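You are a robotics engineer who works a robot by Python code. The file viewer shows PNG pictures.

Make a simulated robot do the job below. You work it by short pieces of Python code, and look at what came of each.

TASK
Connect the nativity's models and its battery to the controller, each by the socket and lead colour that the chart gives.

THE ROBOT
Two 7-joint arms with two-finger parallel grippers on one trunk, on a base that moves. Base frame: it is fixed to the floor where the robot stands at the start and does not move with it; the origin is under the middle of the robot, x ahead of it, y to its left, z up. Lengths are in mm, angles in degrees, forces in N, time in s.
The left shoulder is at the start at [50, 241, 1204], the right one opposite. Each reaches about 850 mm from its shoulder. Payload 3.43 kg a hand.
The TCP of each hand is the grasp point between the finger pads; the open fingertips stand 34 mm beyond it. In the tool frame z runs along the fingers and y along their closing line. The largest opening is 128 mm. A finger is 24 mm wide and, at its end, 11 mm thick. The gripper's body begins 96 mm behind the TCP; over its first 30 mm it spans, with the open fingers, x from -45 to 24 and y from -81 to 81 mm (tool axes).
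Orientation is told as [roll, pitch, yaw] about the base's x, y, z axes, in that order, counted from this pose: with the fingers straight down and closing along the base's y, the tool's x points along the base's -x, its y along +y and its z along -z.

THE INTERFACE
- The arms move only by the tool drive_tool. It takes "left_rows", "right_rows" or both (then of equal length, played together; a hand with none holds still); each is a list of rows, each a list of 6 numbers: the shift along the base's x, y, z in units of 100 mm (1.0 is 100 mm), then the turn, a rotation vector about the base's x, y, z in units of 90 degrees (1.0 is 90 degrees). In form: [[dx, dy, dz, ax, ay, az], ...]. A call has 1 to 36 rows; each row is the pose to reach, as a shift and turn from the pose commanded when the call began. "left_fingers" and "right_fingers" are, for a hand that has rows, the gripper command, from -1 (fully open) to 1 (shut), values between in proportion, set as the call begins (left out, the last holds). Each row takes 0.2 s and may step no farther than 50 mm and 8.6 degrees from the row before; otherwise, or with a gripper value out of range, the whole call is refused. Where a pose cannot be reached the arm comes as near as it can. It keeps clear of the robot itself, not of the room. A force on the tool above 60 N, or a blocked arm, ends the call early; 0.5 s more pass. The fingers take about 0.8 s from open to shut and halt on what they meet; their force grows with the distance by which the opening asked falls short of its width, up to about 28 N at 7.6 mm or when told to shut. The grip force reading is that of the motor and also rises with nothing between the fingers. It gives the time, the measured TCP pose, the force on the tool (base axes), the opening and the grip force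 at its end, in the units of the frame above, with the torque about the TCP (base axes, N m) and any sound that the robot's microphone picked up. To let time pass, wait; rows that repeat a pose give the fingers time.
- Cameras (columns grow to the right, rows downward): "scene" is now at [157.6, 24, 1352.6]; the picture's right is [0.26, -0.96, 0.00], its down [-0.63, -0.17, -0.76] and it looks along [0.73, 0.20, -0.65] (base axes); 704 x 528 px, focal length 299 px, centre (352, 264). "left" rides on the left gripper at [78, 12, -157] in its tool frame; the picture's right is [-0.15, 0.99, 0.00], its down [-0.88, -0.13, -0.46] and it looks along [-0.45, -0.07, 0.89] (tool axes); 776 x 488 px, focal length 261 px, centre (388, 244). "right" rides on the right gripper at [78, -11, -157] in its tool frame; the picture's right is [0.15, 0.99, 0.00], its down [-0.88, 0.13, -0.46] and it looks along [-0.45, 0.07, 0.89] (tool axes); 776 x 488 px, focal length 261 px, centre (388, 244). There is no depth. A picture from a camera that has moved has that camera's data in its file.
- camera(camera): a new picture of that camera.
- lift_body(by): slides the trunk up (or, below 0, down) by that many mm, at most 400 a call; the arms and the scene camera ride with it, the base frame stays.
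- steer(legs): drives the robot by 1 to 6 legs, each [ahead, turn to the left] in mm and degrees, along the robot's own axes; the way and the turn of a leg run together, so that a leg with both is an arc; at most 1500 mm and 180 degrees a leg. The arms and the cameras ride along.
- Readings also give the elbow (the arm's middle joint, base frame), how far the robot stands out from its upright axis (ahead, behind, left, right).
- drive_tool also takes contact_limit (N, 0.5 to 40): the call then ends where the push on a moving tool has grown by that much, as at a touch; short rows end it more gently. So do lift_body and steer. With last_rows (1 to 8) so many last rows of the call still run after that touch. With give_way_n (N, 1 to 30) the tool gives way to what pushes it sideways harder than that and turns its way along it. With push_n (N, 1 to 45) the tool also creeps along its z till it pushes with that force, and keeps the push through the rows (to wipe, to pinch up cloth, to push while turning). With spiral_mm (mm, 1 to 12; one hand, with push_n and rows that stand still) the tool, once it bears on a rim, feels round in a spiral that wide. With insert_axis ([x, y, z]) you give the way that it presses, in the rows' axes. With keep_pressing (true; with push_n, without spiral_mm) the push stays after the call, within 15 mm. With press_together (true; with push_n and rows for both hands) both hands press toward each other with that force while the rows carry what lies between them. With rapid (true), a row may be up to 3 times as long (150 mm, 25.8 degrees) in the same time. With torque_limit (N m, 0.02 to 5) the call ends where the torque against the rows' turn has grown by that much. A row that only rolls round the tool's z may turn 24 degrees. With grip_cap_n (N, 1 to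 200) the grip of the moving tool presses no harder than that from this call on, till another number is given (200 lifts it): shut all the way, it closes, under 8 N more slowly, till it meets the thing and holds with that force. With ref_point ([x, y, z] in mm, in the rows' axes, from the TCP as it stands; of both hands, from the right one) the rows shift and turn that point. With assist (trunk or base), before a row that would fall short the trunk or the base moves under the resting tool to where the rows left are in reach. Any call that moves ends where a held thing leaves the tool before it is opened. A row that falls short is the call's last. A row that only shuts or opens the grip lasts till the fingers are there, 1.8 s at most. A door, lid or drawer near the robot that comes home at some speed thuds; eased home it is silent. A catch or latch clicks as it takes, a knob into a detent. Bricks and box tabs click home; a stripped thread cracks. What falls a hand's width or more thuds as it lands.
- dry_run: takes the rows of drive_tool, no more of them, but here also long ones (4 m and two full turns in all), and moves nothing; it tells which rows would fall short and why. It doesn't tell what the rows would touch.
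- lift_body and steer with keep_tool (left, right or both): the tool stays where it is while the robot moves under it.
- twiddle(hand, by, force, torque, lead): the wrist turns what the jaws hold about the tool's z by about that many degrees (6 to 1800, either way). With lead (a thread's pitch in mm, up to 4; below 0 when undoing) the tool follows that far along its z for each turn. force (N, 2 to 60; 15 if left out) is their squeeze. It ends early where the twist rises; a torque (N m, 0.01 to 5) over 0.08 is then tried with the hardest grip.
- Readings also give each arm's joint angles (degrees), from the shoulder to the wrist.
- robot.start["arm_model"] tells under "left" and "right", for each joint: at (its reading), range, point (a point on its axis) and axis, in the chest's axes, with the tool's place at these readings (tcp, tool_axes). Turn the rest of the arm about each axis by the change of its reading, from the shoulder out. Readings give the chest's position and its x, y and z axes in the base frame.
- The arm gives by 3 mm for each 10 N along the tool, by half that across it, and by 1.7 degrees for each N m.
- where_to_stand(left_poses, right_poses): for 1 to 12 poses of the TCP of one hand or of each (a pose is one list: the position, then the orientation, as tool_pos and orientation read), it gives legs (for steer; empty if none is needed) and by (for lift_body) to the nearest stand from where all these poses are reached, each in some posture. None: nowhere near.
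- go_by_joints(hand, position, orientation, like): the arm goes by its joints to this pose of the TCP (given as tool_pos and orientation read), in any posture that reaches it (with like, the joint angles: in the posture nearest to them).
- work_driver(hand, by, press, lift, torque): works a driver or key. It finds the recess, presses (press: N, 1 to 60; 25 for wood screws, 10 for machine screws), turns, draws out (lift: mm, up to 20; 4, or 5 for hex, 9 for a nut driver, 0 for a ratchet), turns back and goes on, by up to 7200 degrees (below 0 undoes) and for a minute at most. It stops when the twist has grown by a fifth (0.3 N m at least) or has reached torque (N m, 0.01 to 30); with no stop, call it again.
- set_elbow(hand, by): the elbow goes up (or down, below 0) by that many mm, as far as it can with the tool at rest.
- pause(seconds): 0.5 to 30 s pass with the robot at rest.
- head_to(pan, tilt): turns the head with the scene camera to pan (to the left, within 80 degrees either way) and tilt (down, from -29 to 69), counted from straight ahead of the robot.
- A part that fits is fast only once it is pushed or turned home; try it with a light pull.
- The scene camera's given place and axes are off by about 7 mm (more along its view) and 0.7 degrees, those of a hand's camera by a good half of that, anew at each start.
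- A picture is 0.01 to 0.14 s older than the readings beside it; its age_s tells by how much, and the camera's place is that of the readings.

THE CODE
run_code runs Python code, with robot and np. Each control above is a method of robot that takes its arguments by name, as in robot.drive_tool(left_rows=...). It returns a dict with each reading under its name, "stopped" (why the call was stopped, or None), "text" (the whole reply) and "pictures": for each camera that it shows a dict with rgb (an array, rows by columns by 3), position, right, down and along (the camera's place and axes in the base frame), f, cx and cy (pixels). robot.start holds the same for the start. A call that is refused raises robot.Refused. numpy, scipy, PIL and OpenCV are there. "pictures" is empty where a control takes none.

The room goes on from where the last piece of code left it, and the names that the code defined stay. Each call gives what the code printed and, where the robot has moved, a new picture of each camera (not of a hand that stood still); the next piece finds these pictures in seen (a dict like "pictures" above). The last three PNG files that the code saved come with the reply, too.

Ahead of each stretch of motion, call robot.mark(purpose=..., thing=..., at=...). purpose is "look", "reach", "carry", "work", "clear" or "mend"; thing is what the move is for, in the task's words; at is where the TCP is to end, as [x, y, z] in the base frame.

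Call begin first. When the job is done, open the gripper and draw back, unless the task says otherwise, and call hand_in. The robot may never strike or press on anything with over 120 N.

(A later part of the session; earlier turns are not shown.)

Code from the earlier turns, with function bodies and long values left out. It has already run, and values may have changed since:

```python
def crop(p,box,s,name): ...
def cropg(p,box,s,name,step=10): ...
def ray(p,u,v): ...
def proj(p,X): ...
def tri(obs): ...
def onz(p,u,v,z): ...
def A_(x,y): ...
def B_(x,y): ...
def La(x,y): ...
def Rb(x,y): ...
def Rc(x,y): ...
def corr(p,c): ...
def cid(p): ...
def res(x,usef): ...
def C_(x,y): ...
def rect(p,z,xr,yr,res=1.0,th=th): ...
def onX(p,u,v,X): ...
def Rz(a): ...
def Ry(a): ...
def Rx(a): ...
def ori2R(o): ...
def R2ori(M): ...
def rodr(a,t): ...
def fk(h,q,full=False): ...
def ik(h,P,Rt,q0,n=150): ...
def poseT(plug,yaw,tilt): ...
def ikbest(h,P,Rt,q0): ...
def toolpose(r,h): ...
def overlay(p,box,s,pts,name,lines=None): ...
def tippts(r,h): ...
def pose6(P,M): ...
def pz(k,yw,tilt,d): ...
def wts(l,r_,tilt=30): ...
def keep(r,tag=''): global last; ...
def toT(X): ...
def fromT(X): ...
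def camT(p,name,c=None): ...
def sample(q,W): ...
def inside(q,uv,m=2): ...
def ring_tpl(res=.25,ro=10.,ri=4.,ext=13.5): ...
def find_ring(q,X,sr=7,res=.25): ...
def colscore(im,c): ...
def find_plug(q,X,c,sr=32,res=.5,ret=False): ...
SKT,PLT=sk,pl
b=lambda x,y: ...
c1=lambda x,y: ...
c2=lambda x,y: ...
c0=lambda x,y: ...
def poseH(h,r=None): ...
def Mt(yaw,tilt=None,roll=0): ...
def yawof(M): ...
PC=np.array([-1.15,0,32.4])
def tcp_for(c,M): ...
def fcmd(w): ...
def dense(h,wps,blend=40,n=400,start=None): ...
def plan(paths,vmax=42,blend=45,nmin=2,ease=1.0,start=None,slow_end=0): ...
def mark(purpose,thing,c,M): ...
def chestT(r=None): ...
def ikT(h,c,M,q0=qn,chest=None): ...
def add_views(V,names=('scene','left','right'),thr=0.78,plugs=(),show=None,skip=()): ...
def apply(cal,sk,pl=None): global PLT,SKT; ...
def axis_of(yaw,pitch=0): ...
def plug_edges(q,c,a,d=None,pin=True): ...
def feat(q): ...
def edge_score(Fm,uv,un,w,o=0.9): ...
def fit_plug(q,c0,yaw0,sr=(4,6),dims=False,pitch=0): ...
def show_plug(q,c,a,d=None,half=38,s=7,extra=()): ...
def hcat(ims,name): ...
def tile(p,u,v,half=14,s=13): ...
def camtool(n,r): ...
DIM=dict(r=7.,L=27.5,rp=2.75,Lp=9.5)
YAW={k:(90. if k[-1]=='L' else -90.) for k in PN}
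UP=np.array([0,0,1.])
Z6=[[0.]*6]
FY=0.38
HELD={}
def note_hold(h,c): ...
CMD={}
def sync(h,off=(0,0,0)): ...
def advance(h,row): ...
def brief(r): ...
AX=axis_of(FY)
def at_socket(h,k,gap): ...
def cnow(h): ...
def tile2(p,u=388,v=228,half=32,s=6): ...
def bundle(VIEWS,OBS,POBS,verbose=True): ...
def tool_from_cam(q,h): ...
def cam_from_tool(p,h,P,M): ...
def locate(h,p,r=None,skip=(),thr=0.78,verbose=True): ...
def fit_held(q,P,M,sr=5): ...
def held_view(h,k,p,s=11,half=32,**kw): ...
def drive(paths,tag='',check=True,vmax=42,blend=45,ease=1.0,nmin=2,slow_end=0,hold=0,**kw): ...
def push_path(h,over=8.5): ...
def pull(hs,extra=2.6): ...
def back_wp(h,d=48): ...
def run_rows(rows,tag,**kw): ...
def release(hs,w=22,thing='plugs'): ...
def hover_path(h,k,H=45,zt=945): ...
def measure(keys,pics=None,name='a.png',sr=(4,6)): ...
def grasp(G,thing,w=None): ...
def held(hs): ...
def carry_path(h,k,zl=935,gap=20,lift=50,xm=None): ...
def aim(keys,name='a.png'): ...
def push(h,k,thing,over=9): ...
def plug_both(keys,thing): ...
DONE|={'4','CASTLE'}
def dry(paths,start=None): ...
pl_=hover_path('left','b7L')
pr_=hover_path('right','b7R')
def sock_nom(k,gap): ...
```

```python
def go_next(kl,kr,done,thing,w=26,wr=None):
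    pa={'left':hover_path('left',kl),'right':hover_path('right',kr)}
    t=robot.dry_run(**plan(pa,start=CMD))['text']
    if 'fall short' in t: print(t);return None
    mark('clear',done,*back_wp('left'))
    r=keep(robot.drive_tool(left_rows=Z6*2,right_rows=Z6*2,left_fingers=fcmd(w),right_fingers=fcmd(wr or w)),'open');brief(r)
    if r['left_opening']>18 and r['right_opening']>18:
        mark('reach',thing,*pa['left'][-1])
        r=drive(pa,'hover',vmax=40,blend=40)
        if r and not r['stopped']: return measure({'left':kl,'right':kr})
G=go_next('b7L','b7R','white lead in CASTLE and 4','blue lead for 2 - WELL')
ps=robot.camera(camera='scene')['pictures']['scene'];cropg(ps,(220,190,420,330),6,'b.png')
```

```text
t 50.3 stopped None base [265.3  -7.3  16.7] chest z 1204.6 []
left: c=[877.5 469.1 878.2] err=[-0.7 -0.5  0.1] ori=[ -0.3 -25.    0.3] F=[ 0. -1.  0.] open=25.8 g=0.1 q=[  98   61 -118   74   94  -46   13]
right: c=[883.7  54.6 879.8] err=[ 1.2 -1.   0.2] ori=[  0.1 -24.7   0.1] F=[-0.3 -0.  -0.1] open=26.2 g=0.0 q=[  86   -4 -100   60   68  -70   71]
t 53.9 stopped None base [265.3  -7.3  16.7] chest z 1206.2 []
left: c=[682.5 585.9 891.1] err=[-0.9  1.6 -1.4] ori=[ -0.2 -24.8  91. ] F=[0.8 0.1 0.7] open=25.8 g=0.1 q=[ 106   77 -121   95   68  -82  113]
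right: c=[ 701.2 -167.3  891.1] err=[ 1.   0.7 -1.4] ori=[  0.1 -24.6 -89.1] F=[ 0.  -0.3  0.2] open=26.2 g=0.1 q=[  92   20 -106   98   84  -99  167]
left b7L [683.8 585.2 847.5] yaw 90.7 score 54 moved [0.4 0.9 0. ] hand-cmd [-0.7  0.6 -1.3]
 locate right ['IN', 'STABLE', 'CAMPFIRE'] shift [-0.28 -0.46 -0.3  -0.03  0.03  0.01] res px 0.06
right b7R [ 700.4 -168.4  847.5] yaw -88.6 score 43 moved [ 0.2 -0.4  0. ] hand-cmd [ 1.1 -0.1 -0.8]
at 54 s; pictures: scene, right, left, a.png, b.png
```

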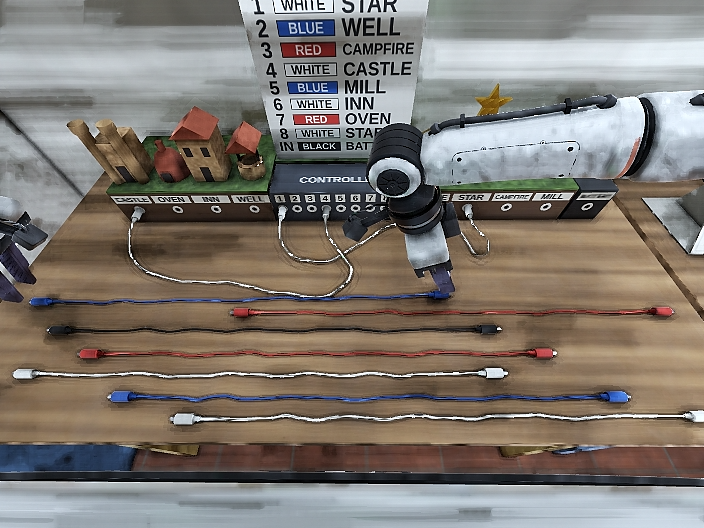

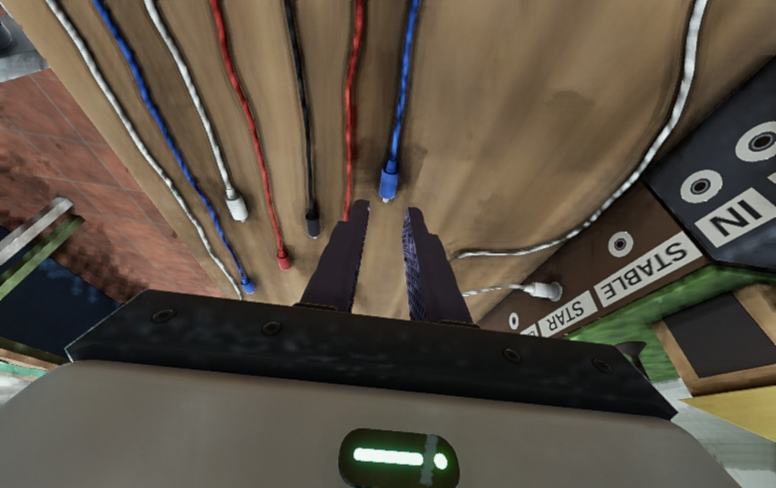

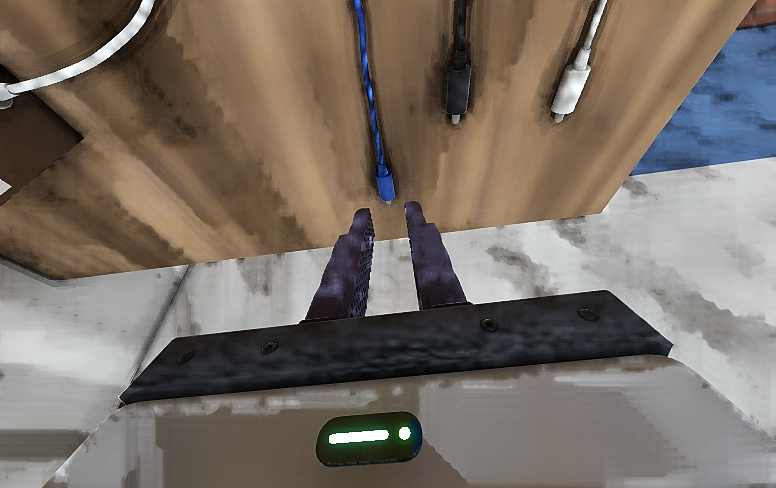

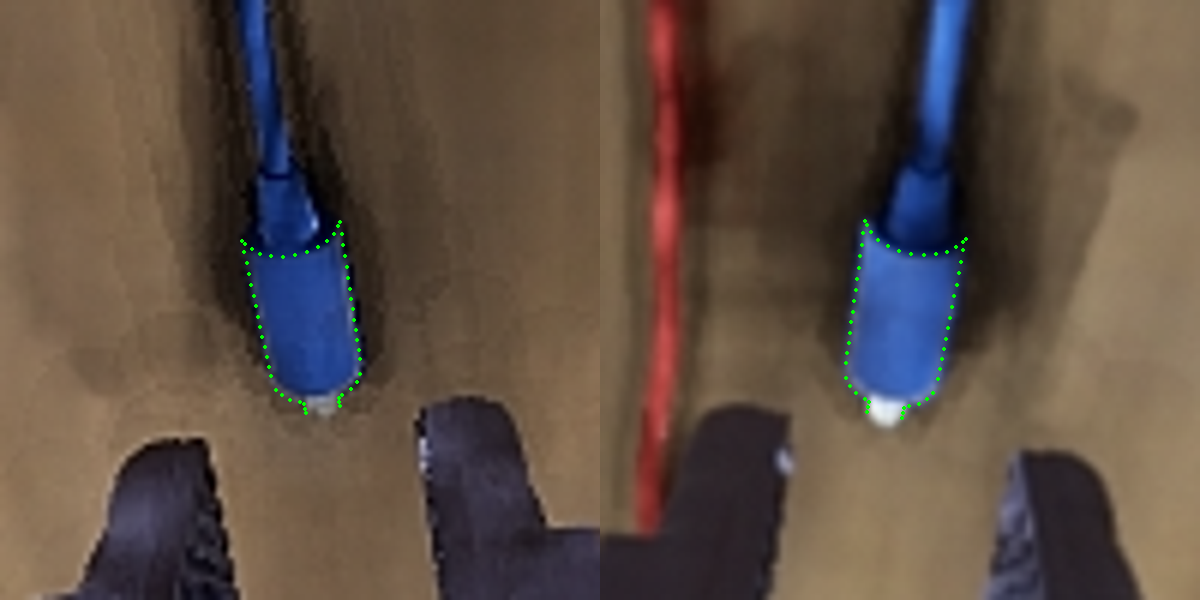

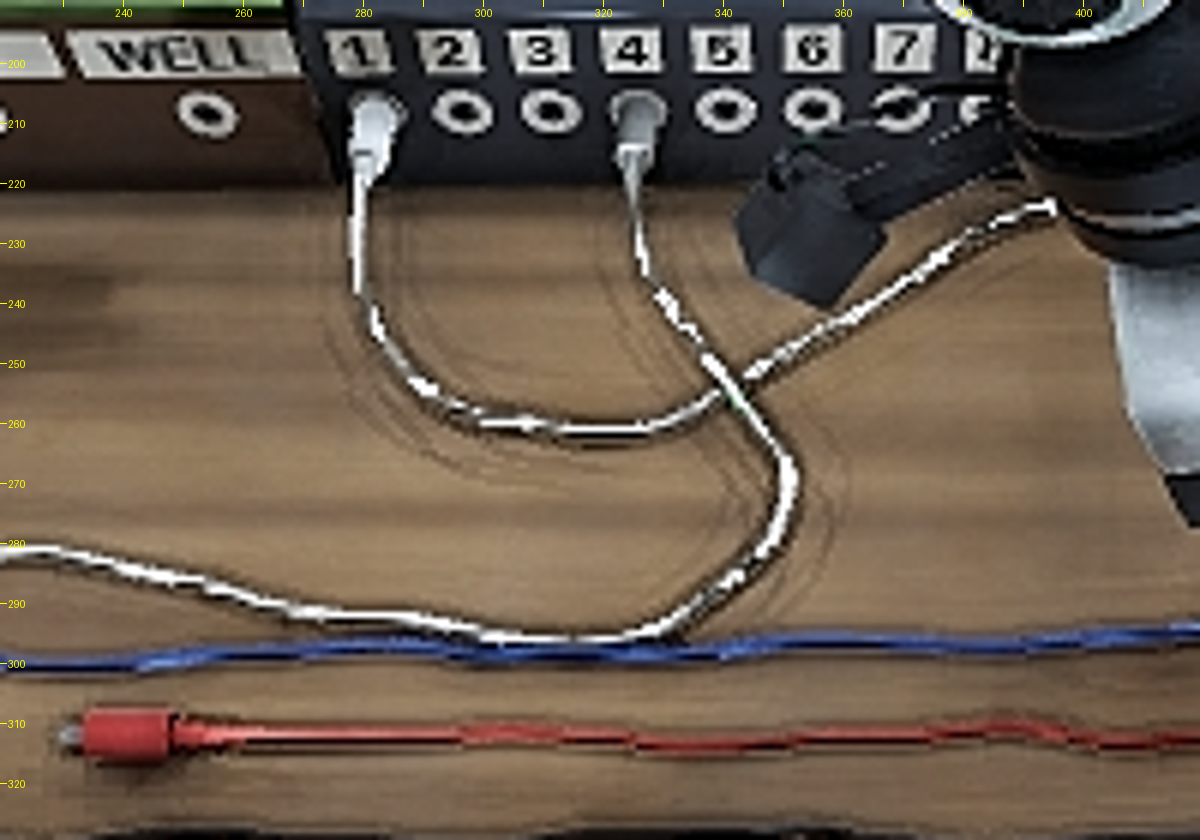

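```python
r=grasp(G,'blue lead for 2 - WELL')
```

```text
t 56.3 stopped None base [265.3  -7.3  16.7] chest z 1206.2 []
left: c=[683.4 585.6 847. ] err=[-0.7  0.7  0.4] ori=[ -0.3 -24.9  90.9] F=[1.1 0.3 1.2] open=25.5 g=0.2 q=[  99   74 -122   92   67  -75  116]
right: c=[ 700.8 -168.3  847.8] err=[0.9 0.1 1.2] ori=[  0.1 -24.6 -89. ] F=[-0.1 -0.5 -0.4] open=26.2 g=0.0 q=[  88   19 -108   95   80  -96  167]
t 57.2 stopped None base [265.3  -7.3  16.7] chest z 1206.2 []
left: c=[683.6 584.1 846.3] err=[-0.6 -0.8 -0.3] ori=[ -0.2 -25.   90.9] F=[-1.4 -1.1  3. ] open=12.6 g=27.9 q=[  99   74 -122   92   67  -75  116]
right: c=[ 700.6 -168.5  847.7] err=[ 0.7 -0.1  1.1] ori=[  0.2 -24.6 -89. ] F=[ 0.   0.4 -0.8] open=12.7 g=27.9 q=[  88   19 -108   95   80  -96  167]
left plug [682.8 582.6 847.5] hand c [682.8 583.7 846.5] held [-0.6  0.  31. ]
 locate right ['STABLE'] shift [-0.86 -0.46 -1.21  0.01  0.08 -0.04] res px 0.03
right plug [ 699.8 -168.4  847.5] hand c [ 699.8 -169.1  846.5] held [-0.9 -0.  31.2]
at 57 s; pictures: scene, right, left, b.png
```

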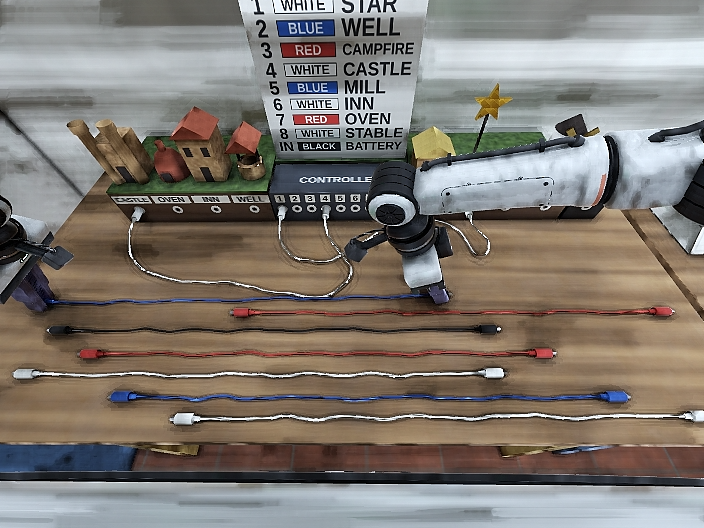

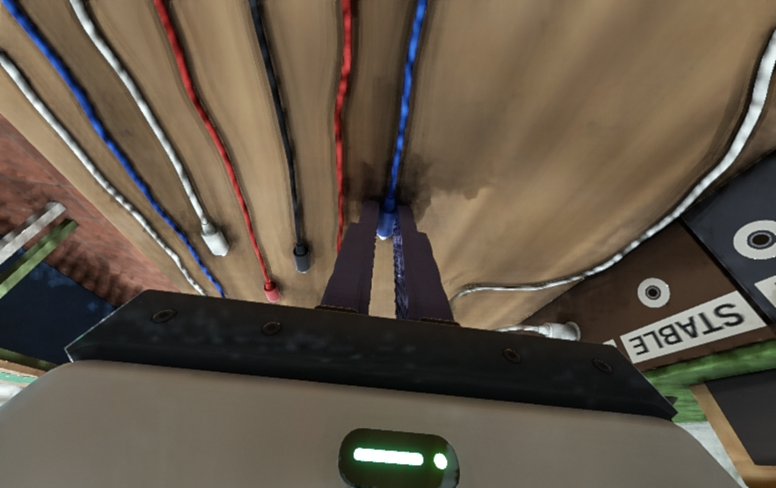

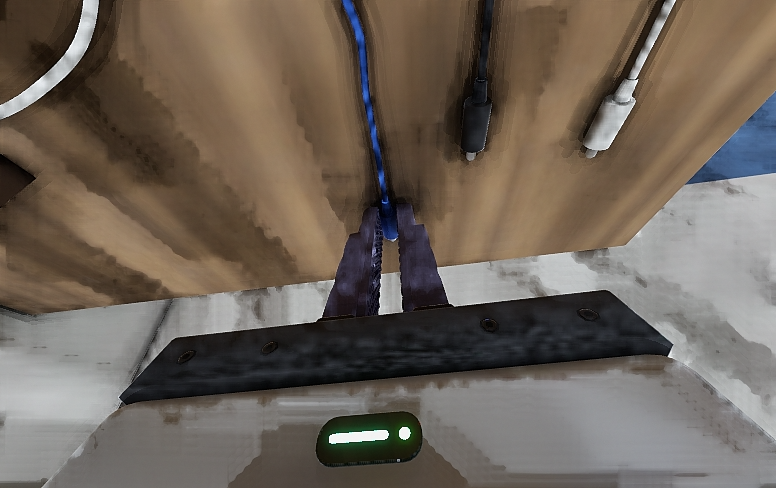

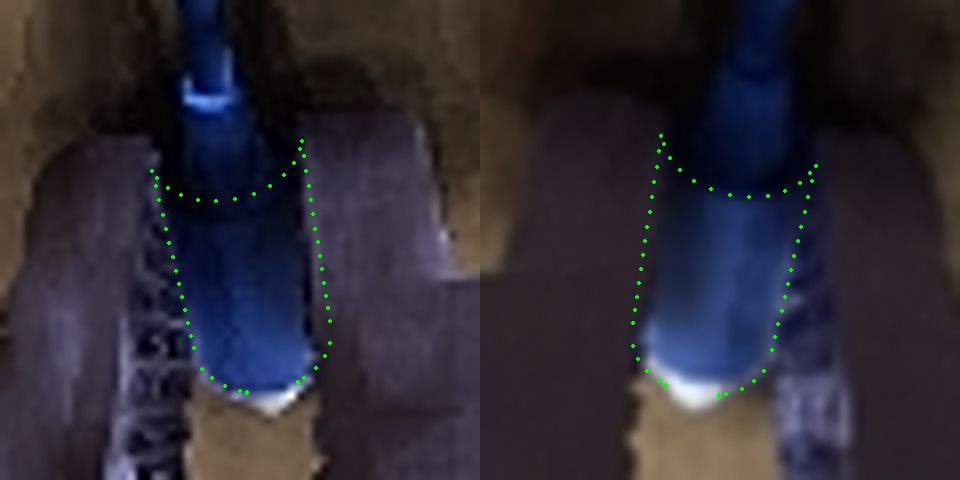

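```python
def at_socket(h,k,gap,roll=0):
    M=Mt(FY,roll=roll);return SKT[k]-AX*(DIM['L']/2+gap)-M@(HELD[h][0]-PC),M
cl,cr=cnow('left'),cnow('right');tr=at_socket('right','2',20,12)
pa={'left':[(cl+[2,-9,65],Mt(89)),(np.array([790,570,935.]),Mt(78)),(np.array([822,450,935.]),Mt(30)),(np.array([832,345,905.]),Mt(3)),(np.array([838,335,900.]),Mt(FY))],
    'right':[(cr+[2,9,65],Mt(-87)),(np.array([795,-152,935.]),Mt(-76)),(np.array([815,10,940.]),Mt(-30,roll=6)),(tr[0]+[-26,0,14],tr[1]),tr]}
mark('carry','blue lead to socket 2 and WELL',*tr)
r=drive(pa,'carry b7',vmax=38,slow_end=1)
if r: aim({'right':'2'})
```

```text
t 61.7 stopped None base [265.3  -7.3  16.7] chest z 1209.4 []
left: c=[837.9 335.7 899.4] err=[-0.1  0.7 -0.6] ori=[ -0.1 -25.    0.6] F=[-0.4  0.1 -0.3] open=12.6 g=27.9 q=[ 100   60 -115  100   73  -54   47]
right: c=[863.8 119.2 878.7] err=[-0.2 -0.5 -0.7] ori=[ 13.1 -23.9  -5.5] F=[-0.5  0.4 -0.5] open=12.7 g=27.4 q=[  85   -5 -101   62   70  -60   78]
 locate right ['OVEN', 'INN', 'WELL', '5', '6', '7', '8', 'IN'] shift [ 0.41 -0.79 -0.61 -0.05  0.01  0.04] res px 0.34
right 2 tip - socket [-10.4  -1.3  -0.5] axis [ 1.    -0.    -0.002]
at 62 s; pictures: scene, right, left, a.png
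```

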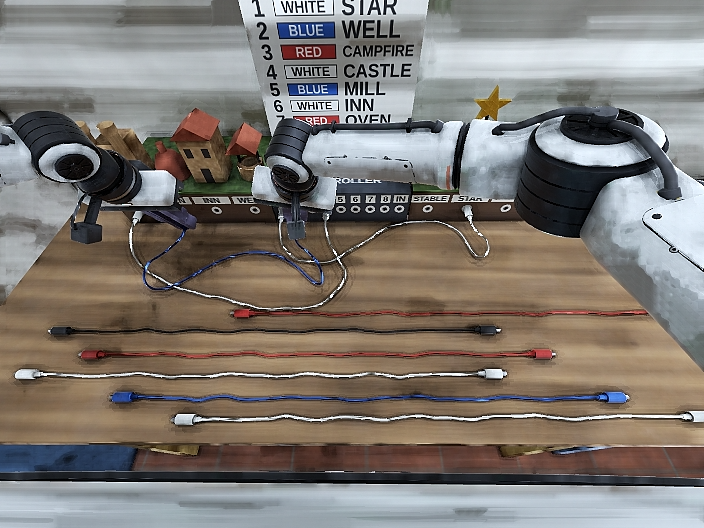

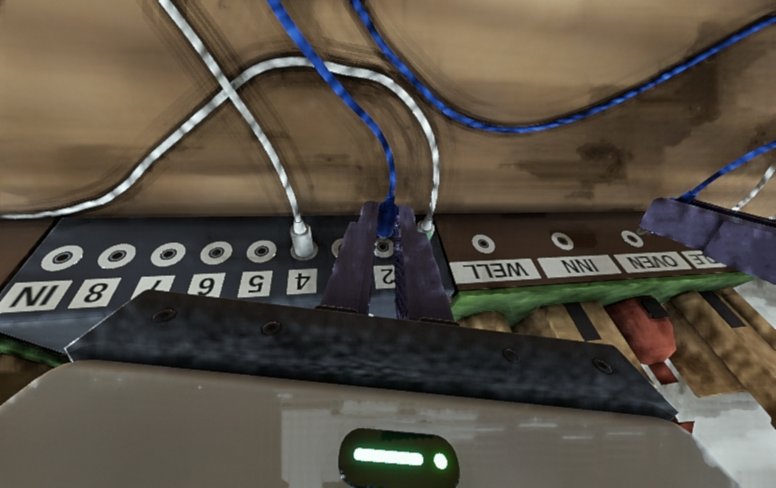

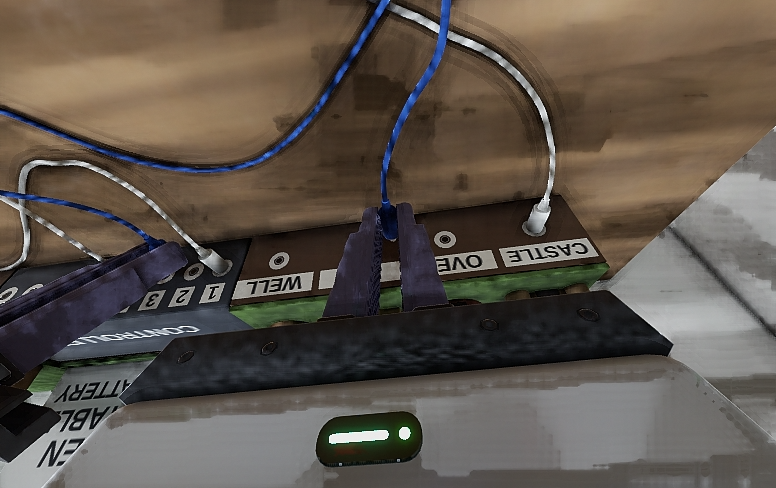

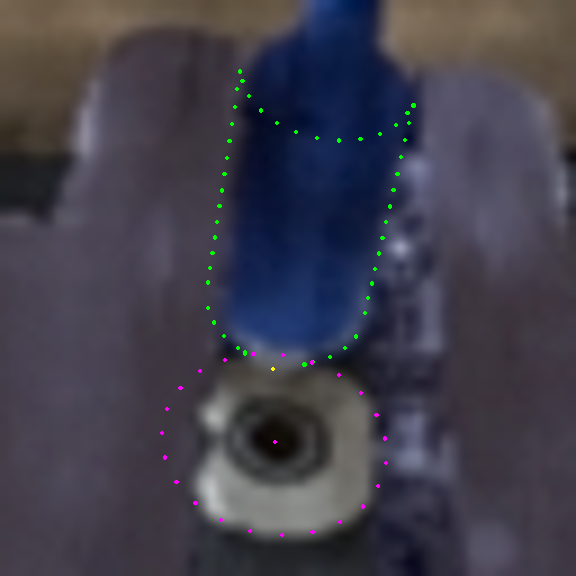

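```python
ok=plug_both({'right':'2'},'blue lead')
ps=robot.camera(camera='scene')['pictures']['scene'];cropg(ps,(190,270,350,330),9,'b.png')
```

```text
t 63.8 stopped None base [265.2  -7.4  16.7] chest z 1202.2 ['heard: snap']
left: c=[836.4 334.1 901.7] err=[-1.6 -0.9  1.7] ori=[ -0.  -25.1   0.5] F=[ 0.2 -0.6  0.4] open=12.6 g=28.5 q=[ 104   59 -119  100   75  -54   47]
right: c=[885.1 120.  880.7] err=[-7.8 -1.2  0.8] ori=[ 12.8 -23.1  -5.3] F=[-15.   -4.1   1.8] open=12.7 g=28.6 q=[  86   -9 -101   52   75  -59   71]
== 2 snap
t 65.1 stopped None base [265.3  -7.3  16.7] chest z 1202.7 []
left: c=[837.3 334.5 900. ] err=[-0.7 -0.5  0. ] ori=[ -0.1 -25.    0.5] F=[-0.2  1.   0.1] open=12.6 g=27.9 q=[ 104   59 -119  100   75  -54   47]
right: c=[884.1 121.  879.2] err=[ 2.5 -0.2 -0.7] ori=[ 13.3 -24.3  -5.5] F=[ 4.   0.3 -0.8] open=12.7 g=28.3 q=[  86   -8 -102   55   73  -58   74]
right mean force [ 3.7  1.3 -0.9]
 locate right ['OVEN', 'INN', 'WELL', '5', '6', '7', '8', 'IN'] shift [ 0.78 -0.69 -0.16 -0.06 -0.01 -0.01] res px 0.31
right 2 tip - socket [10.6 -0.1  0.2] axis [1.    0.    0.004]
at 65 s; pictures: scene, right, a.png, b.png
```

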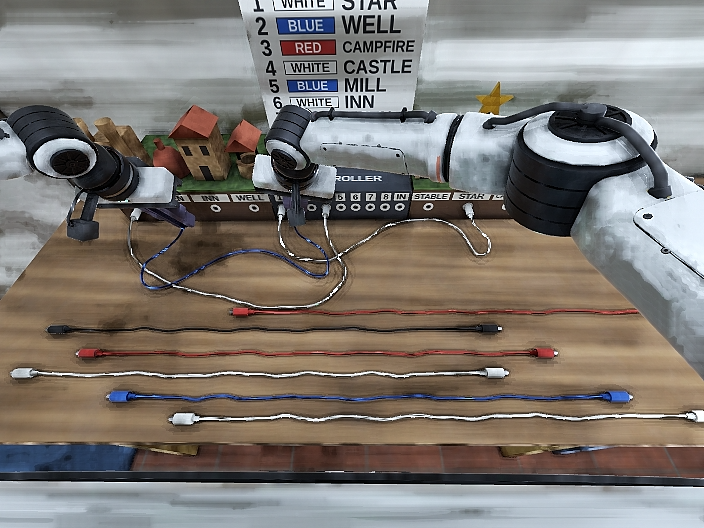

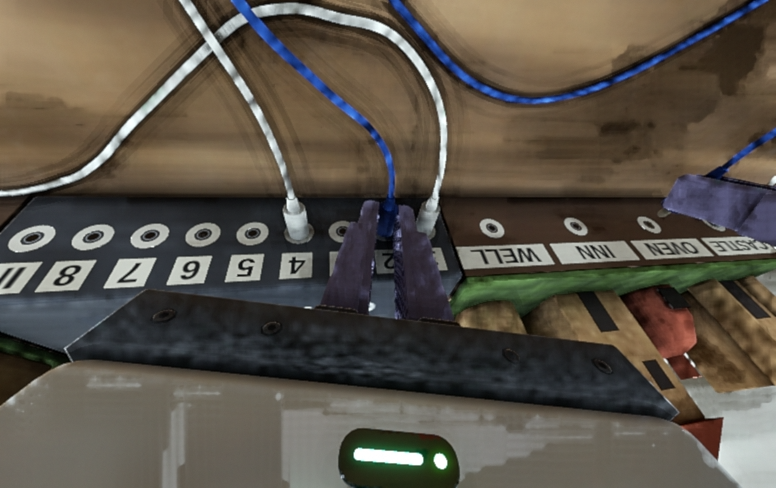

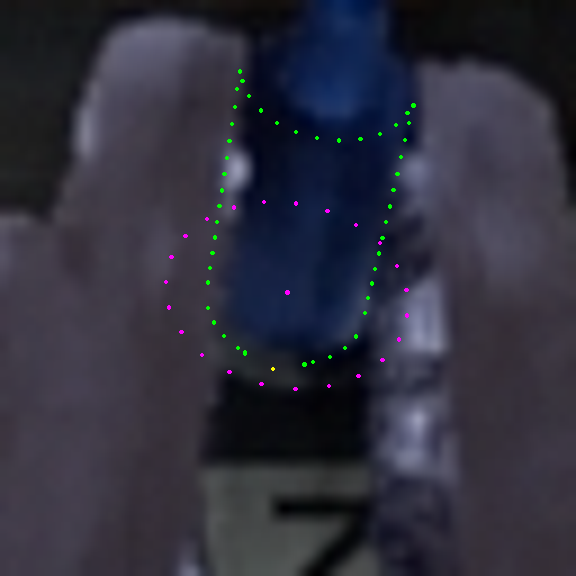

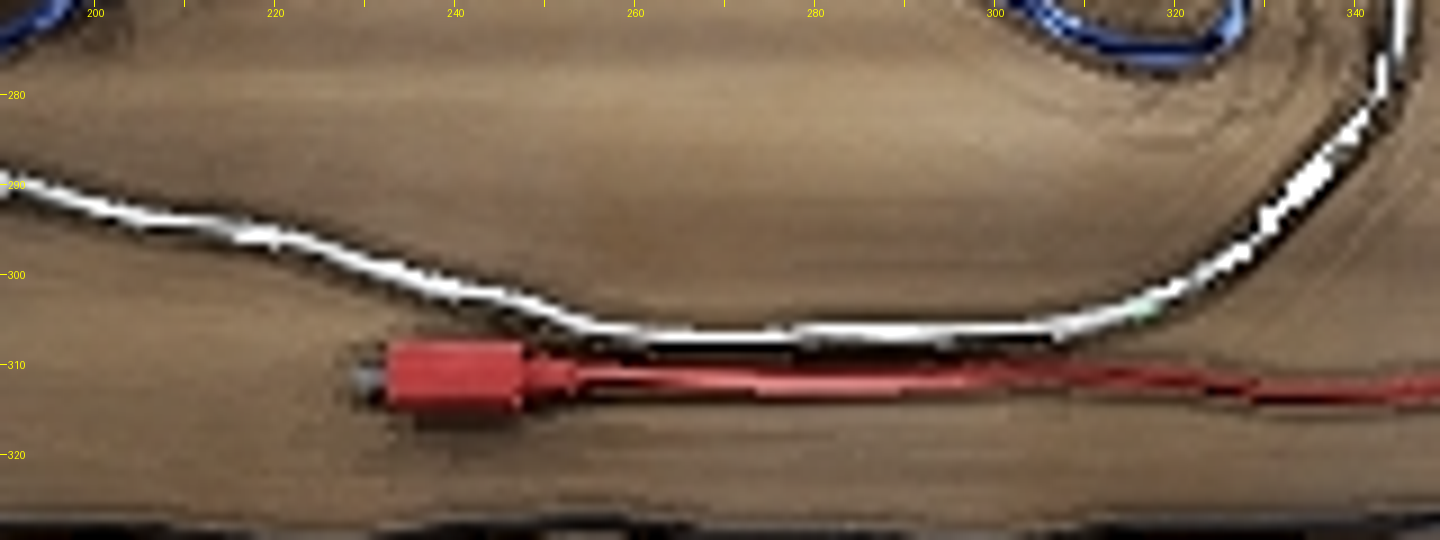

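```python
DONE|={'2'}
r=release(['right'],21,'blue lead in socket 2')
pr_=hover_path('right','r6R');b=pr_[0]
pr_=[b,(np.array([790,-120,975.]),Mt(-28)),pr_[1],pr_[2]]
tl=at_socket('left','WELL',20);cl=cnow('left');Ml=CMD['left'][1]
pa={'left':[(cl,Ml),(cl+[0,-20,3],Ml),(tl[0]+[-20,0,10],tl[1]),tl],'right':pr_}
if r['right_opening']>17:
    mark('carry','blue lead to WELL',*tl)
    r=drive(pa,'carry b7 L',vmax=42,blend=40,slow_end=1)
    if r: aim({'left':'WELL'})
```

```text
t 66.5 stopped None base [265.3  -7.3  16.7] chest z 1202.7 []
left: c=[836.9 334.3 900.2] err=[-1.1 -0.7  0.2] ori=[ -0.1 -25.    0.5] F=[-0.   0.6  0.5] open=12.6 g=28.1 q=[ 104   59 -119  100   75  -54   47]
right: c=[884.1 121.  879.1] err=[ 2.5 -0.2 -0.8] ori=[ 13.3 -24.3  -5.5] F=[-0.4 -0.5  0.5] open=20.6 g=0.0 q=[  86   -8 -102   55   73  -58   73]
t 71.2 stopped None base [265.3  -7.3  16.7] chest z 1202.6 []
left: c=[863.4 213.6 879.8] err=[-0.6 -0.   0.5] ori=[ -0.1 -25.    0.5] F=[-0.3 -0.8 -1.6] open=12.6 g=27.7 q=[  98   40 -116   95   71  -56   64]
right: c=[ 667.3 -555.5  893.4] err=[ 0.4 -1.1  1. ] ori=[  0.  -24.7 -90.3] F=[ 0.5  0.6 -0.5] open=20.6 g=0.0 q=[ 100   79 -113  104   66  -88  119]
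 locate left ['OVEN', 'INN', '3', '6', '7', '8', 'IN'] shift [ 0.74  0.44 -0.51 -0.02  0.    0.08] res px 0.18
left WELL tip - socket [-10.1  -0.3  -0.6] axis [1.    0.009 0.001]
at 71 s; pictures: scene, right, left, a.png
```

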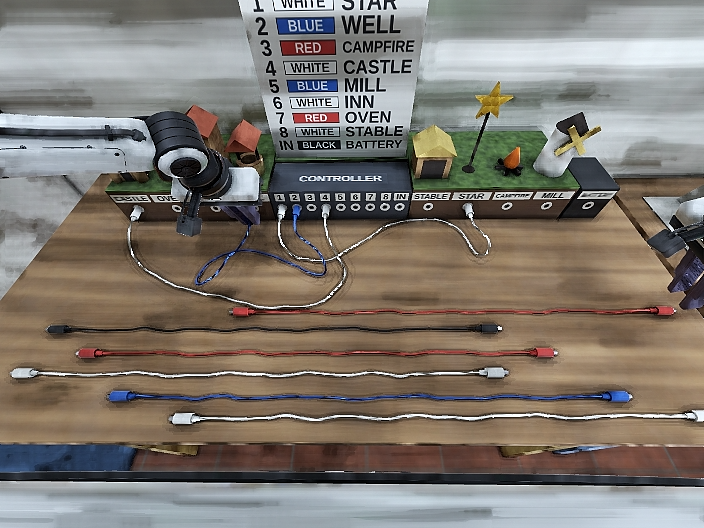

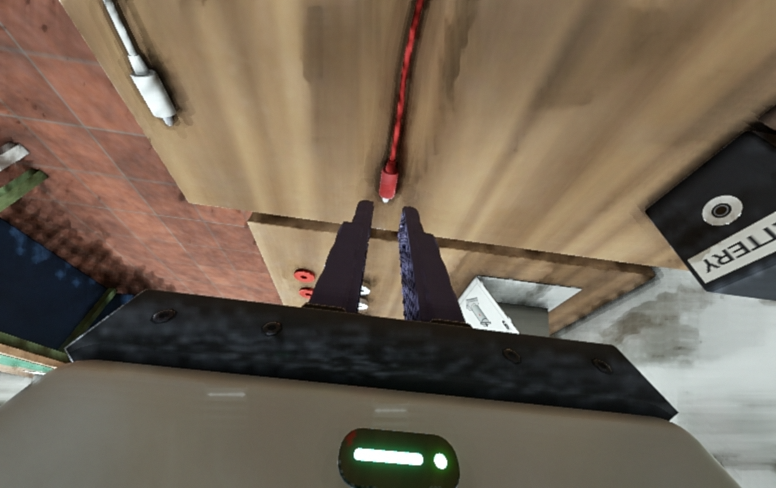

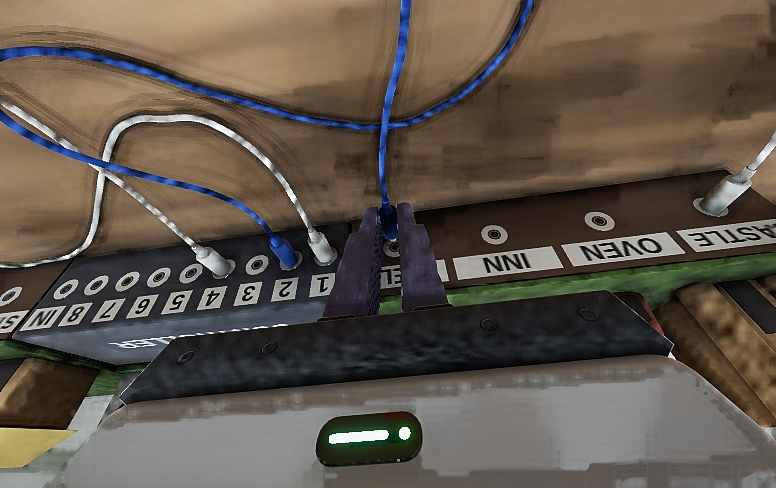

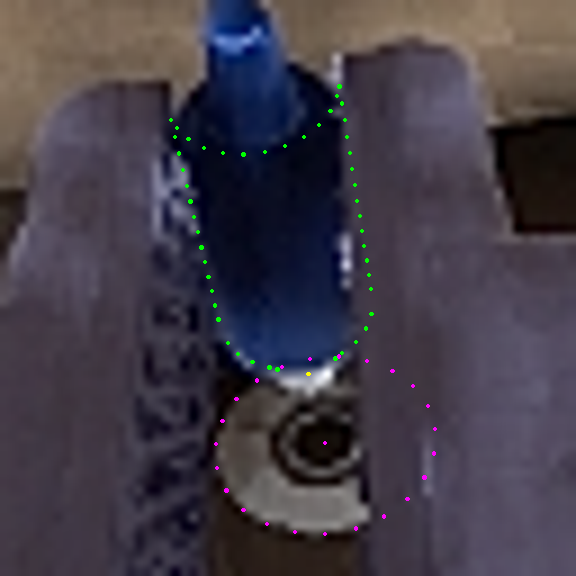

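```python
ok=plug_both({'left':'WELL'},'blue lead')
```

```text
t 73.1 stopped None base [265.1  -7.2  16.7] chest z 1202.3 ['heard: snap']
left: c=[882.7 213.6 880.7] err=[-9.9 -0.5  0.8] ori=[  0.2 -23.9   0.5] F=[-17.6   1.1   5.2] open=12.6 g=28.1 q=[  97   37 -115   88   75  -56   59]
right: c=[ 665.5 -553.2  894.2] err=[-1.5  1.1  1.8] ori=[  0.2 -24.7 -90.2] F=[-0.5  0.3 -0.7] open=20.6 g=0.1 q=[ 100   79 -113  104   66  -88  119]
== WELL snap
t 74.4 stopped None base [265.4  -7.3  16.7] chest z 1202.5 []
left: c=[882.9 213.2 879.6] err=[ 3.7 -0.9 -0.4] ori=[ -0.1 -25.6   0.7] F=[ 7.9  1.8 -1.2] open=12.6 g=28.1 q=[  97   38 -115   91   72  -55   62]
right: c=[ 666.8 -553.6  892.7] err=[-0.2  0.7  0.3] ori=[  0.  -24.7 -90.3] F=[ 0.4 -0.   0.1] open=20.6 g=0.0 q=[ 100   79 -113  104   66  -88  119]
left mean force [ 7.5  1.1 -2. ]
 locate left ['OVEN', 'INN', '3', '6', '7', '8', 'IN'] shift [ 0.87  0.51 -0.48 -0.   -0.    0.05] res px 0.24
left WELL tip - socket [ 8.6 -0.  -0.2] axis [1.    0.012 0.01 ]
at 74 s; pictures: scene, left, a.png
```

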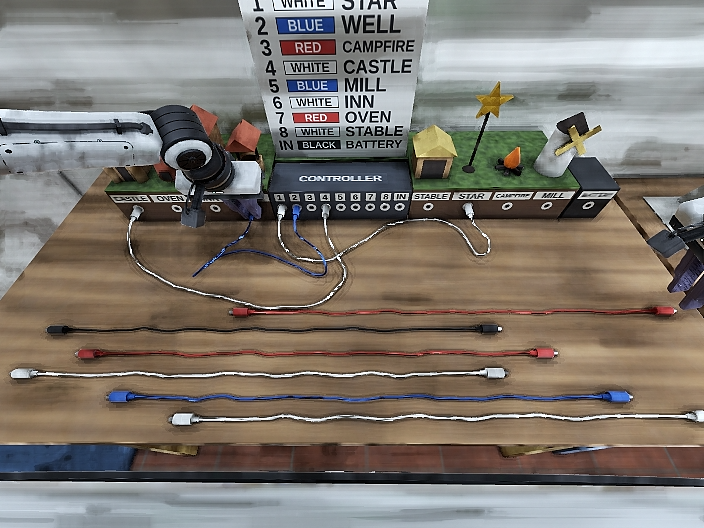

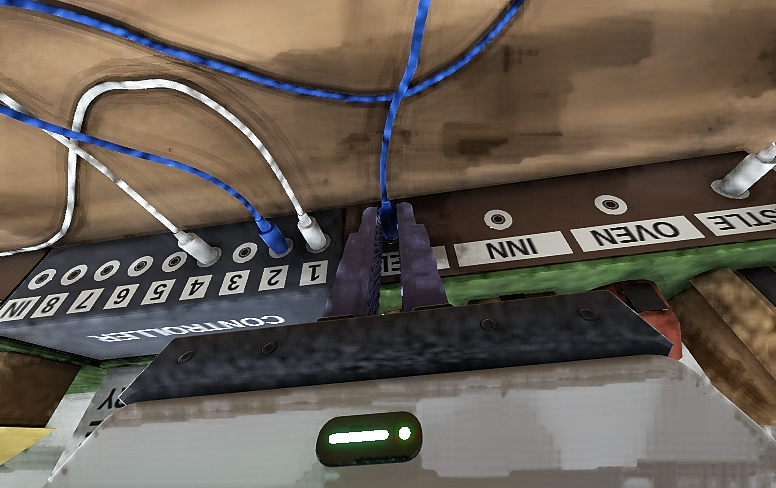

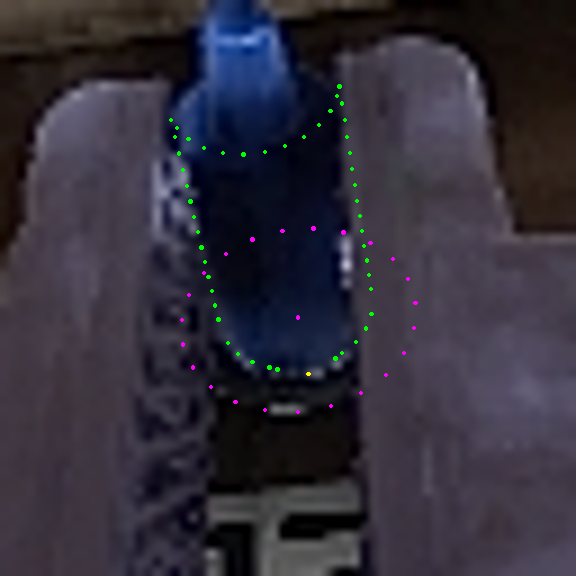

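```python
DONE|={'WELL'}
r=release(['left'],21,'blue lead in WELL')
if r['left_opening']>17:
    pl_=hover_path('left','r6L',zt=955);mark('reach','red lead for 3 - CAMPFIRE',*pl_[-1])
    r=drive({'left':pl_},'hover',vmax=40,blend=40)
    if r: G=measure({'left':'r6L','right':'r6R'})
```

```text
t 76.5 stopped None base [265.3  -7.3  16.7] chest z 1202.4 []
left: c=[883.  213.1 879.6] err=[ 3.8 -1.  -0.4] ori=[ -0.1 -25.6   0.8] F=[-0.   0.2 -0.1] open=20.7 g=0.1 q=[  97   38 -115   90   72  -55   62]
right: c=[ 666.3 -553.6  892.9] err=[-0.7  0.7  0.5] ori=[  0.  -24.7 -90.3] F=[-0.3 -0.4 -0.1] open=20.6 g=0.0 q=[ 100   79 -113  104   66  -88  119]
t 80.1 stopped None base [265.3  -7.3  16.7] chest z 1200.0 []
left: c=[661.6 197.9 892.8] err=[0.2 0.1 0.3] ori=[ -0.2 -25.2  89.9] F=[ 0.8 -0.9 -0.5] open=20.7 g=0.0 q=[  99   26 -112  110   87  -95  172]
right: c=[ 667.6 -553.4  893.8] err=[0.6 1.  1.4] ori=[  0.  -24.7 -90.3] F=[-1.3  0.6  0.4] open=20.6 g=0.1 q=[ 100   79 -113  104   66  -88  118]
 locate left ['INN'] shift [-0.23  0.01 -0.37 -0.02  0.05  0.01] res px 0.02
left r6L [661.5 196.2 847.5] yaw 89.9 score 41 moved [ 0.1 -1.6  0. ] hand-cmd [ 0.2 -0.6 -0.4]
 locate right ['BATTERY'] shift [-0.26 -0.46 -0.14 -0.01  0.02 -0.04] res px 0.01
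right r6R [ 666.1 -556.4  847.5] yaw -89.9 score 34 moved [-0.9 -2.1  0. ] hand-cmd [-0.4  0.2  1. ]
at 80 s; pictures: scene, left, a.png
```

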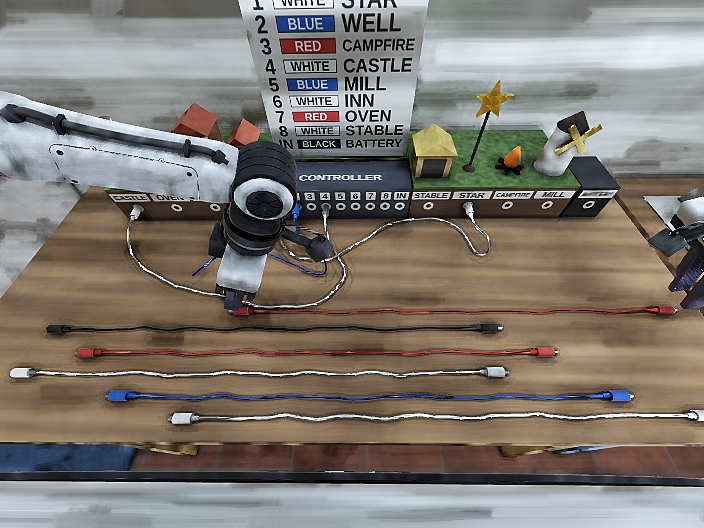

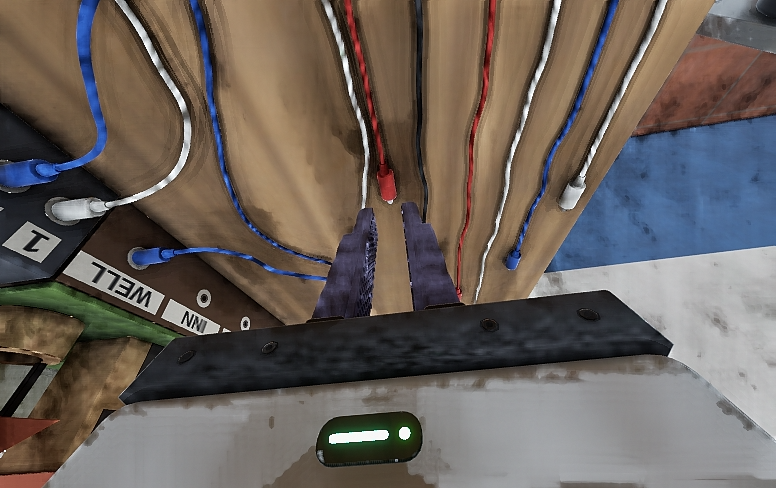

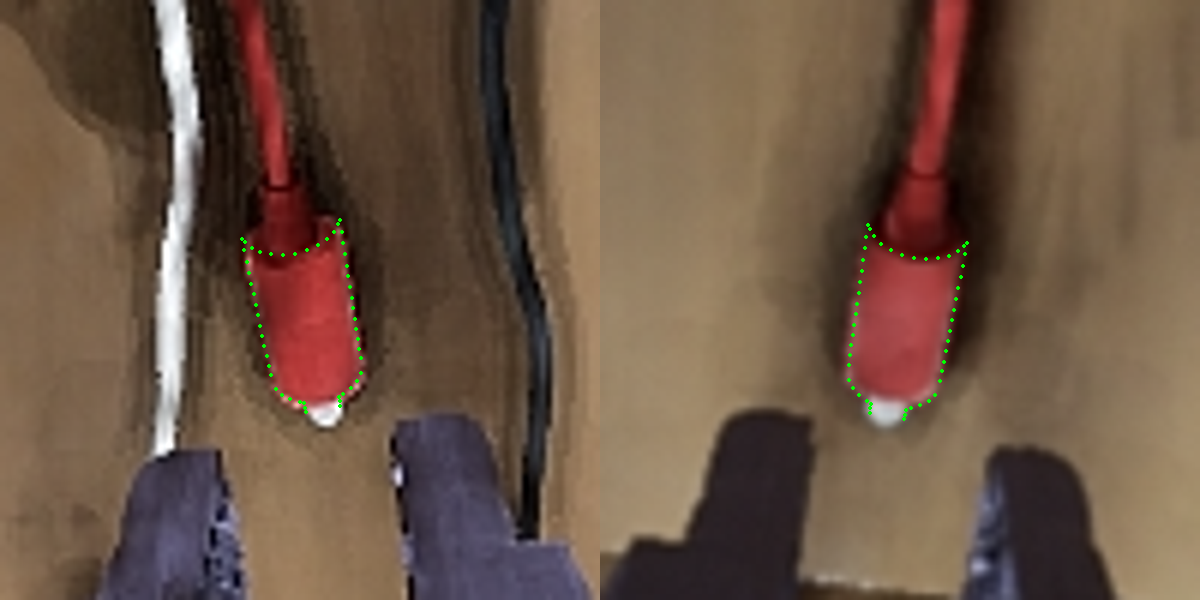

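```python
q,P,M=locate('left',seen['left'],thr=.74)
g=q['rgb'].astype(float).min(2)
for v in range(130,212,8):
    row=g[v,350:376];w=np.clip(row-150,0,None);u=350+(w*np.arange(26)).sum()/max(w.sum(),1);print(v,round(u,1),onz(q,u,v,842.5).round(1))
print(G['left'])
```

```text
locate left ['INN'] shift [-0.23  0.01 -0.37 -0.02  0.05  0.01] res px 0.02
130 363.7 [671.2 148.3 842.5]
138 364.7 [671.8 154.7 842.5]
146 365.5 [672.7 161.4 842.5]
154 366.2 [673.6 168.5 842.5]
162 365.5 [675.6 175.8 842.5]
170 364.5 [678.2 183.5 842.5]
178 363.9 [680.4 191.6 842.5]
186 364.0 [682.2 200.4 842.5]
194 363.8 [684.4 209.7 842.5]
202 363.2 [687.  219.5 842.5]
210 350.0 [702.2 227.5 842.5]
(array([661.4838322 , 196.16512741, 847.49191423]), np.float64(89.85723741123309), array([ 0.1924887 , -0.61421468, -0.38233075]))
at 80 s; pictures: none, as the robot has not moved
```

```python
def grasp(G,thing,w=None,paths=None,blend=20):
    P_={}
    for h,(c,yw,off) in G.items():
        t=c-np.array([off[0]*.5,off[1]*.5,0])+UP*(-0.8)-axis_of(yw)*0.5
        P_[h]=[(t+np.array(d),Mt(yw)) for d in (paths[h] if paths else [(0,0,22),(0,0,0)])]
    h=list(G)[0];mark('reach',thing,*P_[h][-1])
    kw={h+'_fingers':fcmd(x) for h,x in (w or {}).items()}
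    r=drive(P_,'down',vmax=10,blend=blend,contact_limit=5,**kw)
    if r is None or r['stopped']: return None
    return True
def shut(hs):
    r=keep(robot.drive_tool(**{h+'_rows':Z6*2 for h in hs},**{h+'_fingers':1 for h in hs}),'close');brief(r)
    return held(hs)
ok=grasp(G,'red lead for 3 - CAMPFIRE',w={'right':26},paths={'left':[(-1.6,24,18),(-1.6,24,0.8),(-1.2,0,0)],'right':[(0,0,25),(0,0,12),(0,0,0)]},blend=6)
p=robot.camera(camera='left')['pictures']['left'];tile2(p,half=50,s=9).save('a.png')
```

```text
resync left [  0.4 -15.5  -0.2]
resync right [ 0.2 -0.6 -9.7]
t 83.3 stopped stopped in row 8 (left hand): the force on the tool changed by as much as was asked; the commanded pose now lies on the row's line, as far along as the tool got base [265.3  -7.3  16.7] chest z 1199.8 ["stopped in row 8 (left hand): the force on the tool changed by as much as was asked; the commanded pose now lies on the row's line, as far along as the tool got"]
left: c=[659.9 211.5 846.9] err=[-0.  0. -0.] ori=[ -0.1 -25.1  89.9] F=[ 0.3  0.4 -0.2] open=20.7 g=0.1 q=[  94   28 -116  109   82  -91  172]
right: c=[ 666.1 -555.3  856.3] err=[-0. -0. -0.] ori=[  0.1 -24.7 -90.3] F=[0.6 0.2 0.6] open=25.6 g=0.0 q=[  98   78 -118  102   65  -82  121]
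at 83 s; pictures: scene, right, left, a.png
```

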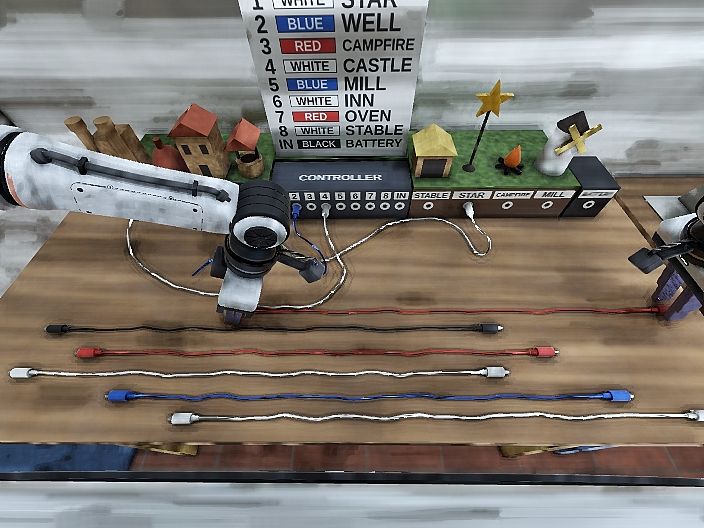

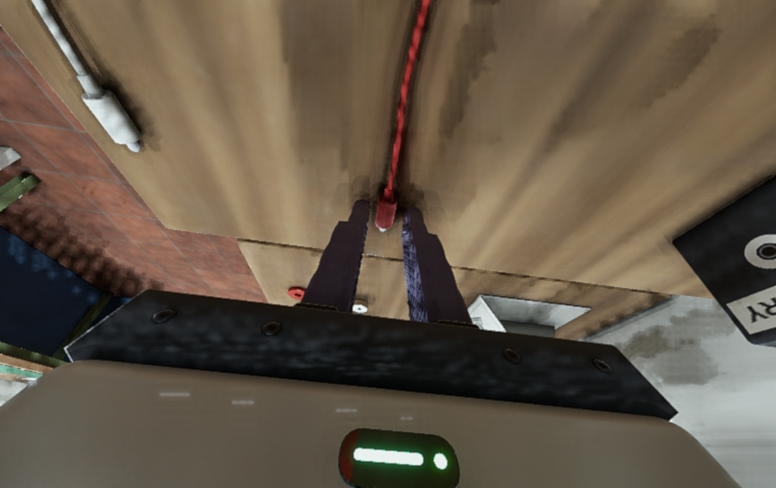

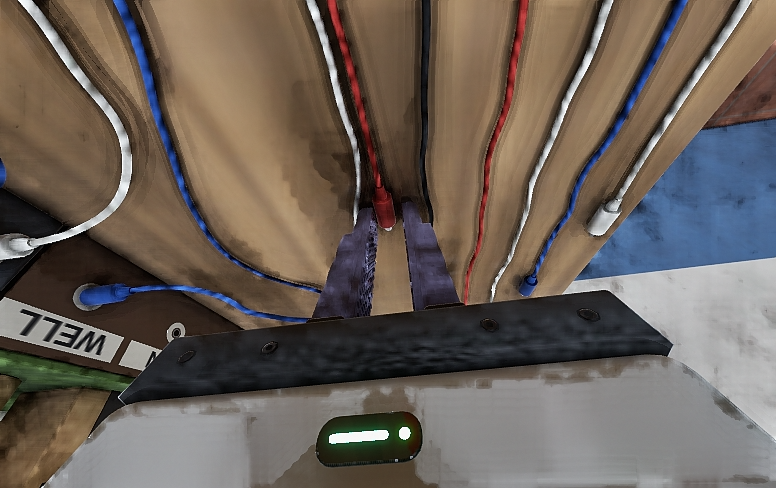

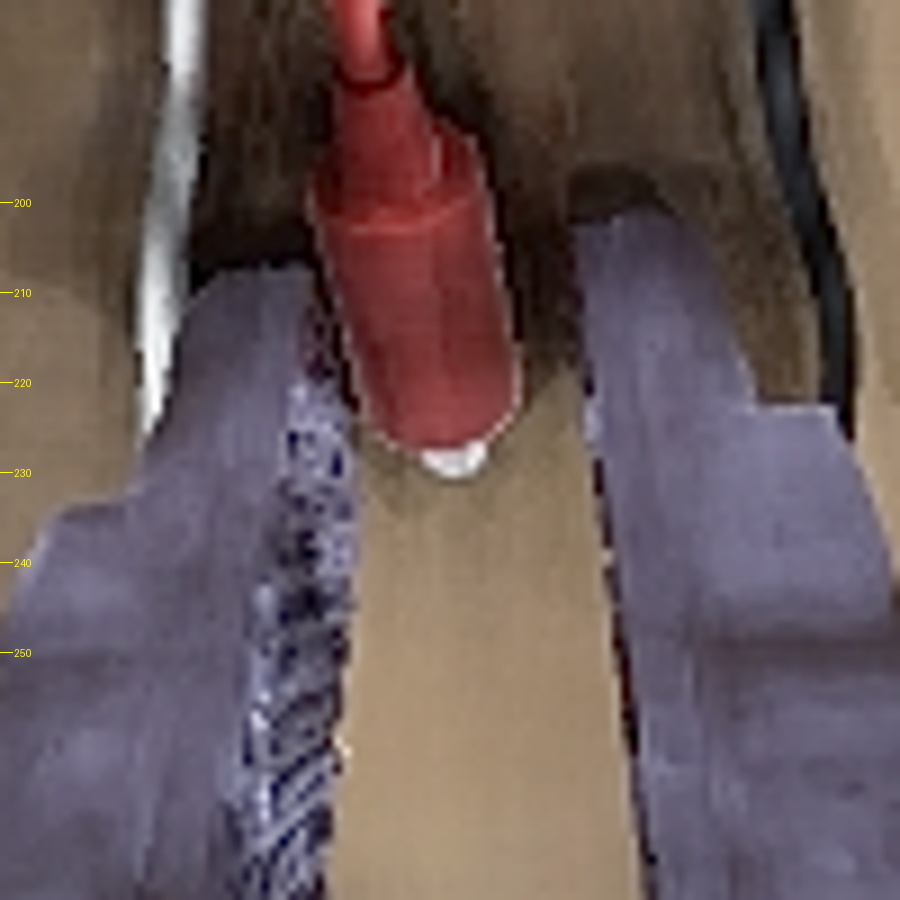

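```python
tl=G['left'][0]+np.array([-1.2,-0.3,0.1]);tr=G['right'][0]+np.array([0,0.5,-0.8])
mark('reach','red lead for 3 - CAMPFIRE',tl,Mt(G['left'][1]))
r=drive({'left':[(tl,Mt(G['left'][1]))],'right':[(tr,Mt(G['right'][1]))]},'down',vmax=4,contact_limit=6)
p=robot.camera(camera='left')['pictures']['left'];tile2(p,half=50,s=9).save('a.png')
```

```text
t 84.6 stopped None base [265.3  -7.3  16.7] chest z 1196.5 []
left: c=[660.2 196.6 848.8] err=[-0.1  0.8  1.3] ori=[ -0.1 -25.1  89.9] F=[ 0.3 -0.1 -1.1] open=20.7 g=0.0 q=[  91   26 -111  108   81  -95  173]
right: c=[ 666.7 -556.6  846.9] err=[ 0.6 -0.7  0.2] ori=[  0.  -24.8 -89.8] F=[-0.7 -1.4  2.1] open=25.6 g=0.0 q=[  97   77 -118  102   64  -81  121]
at 85 s; pictures: scene, right, left, a.png
```

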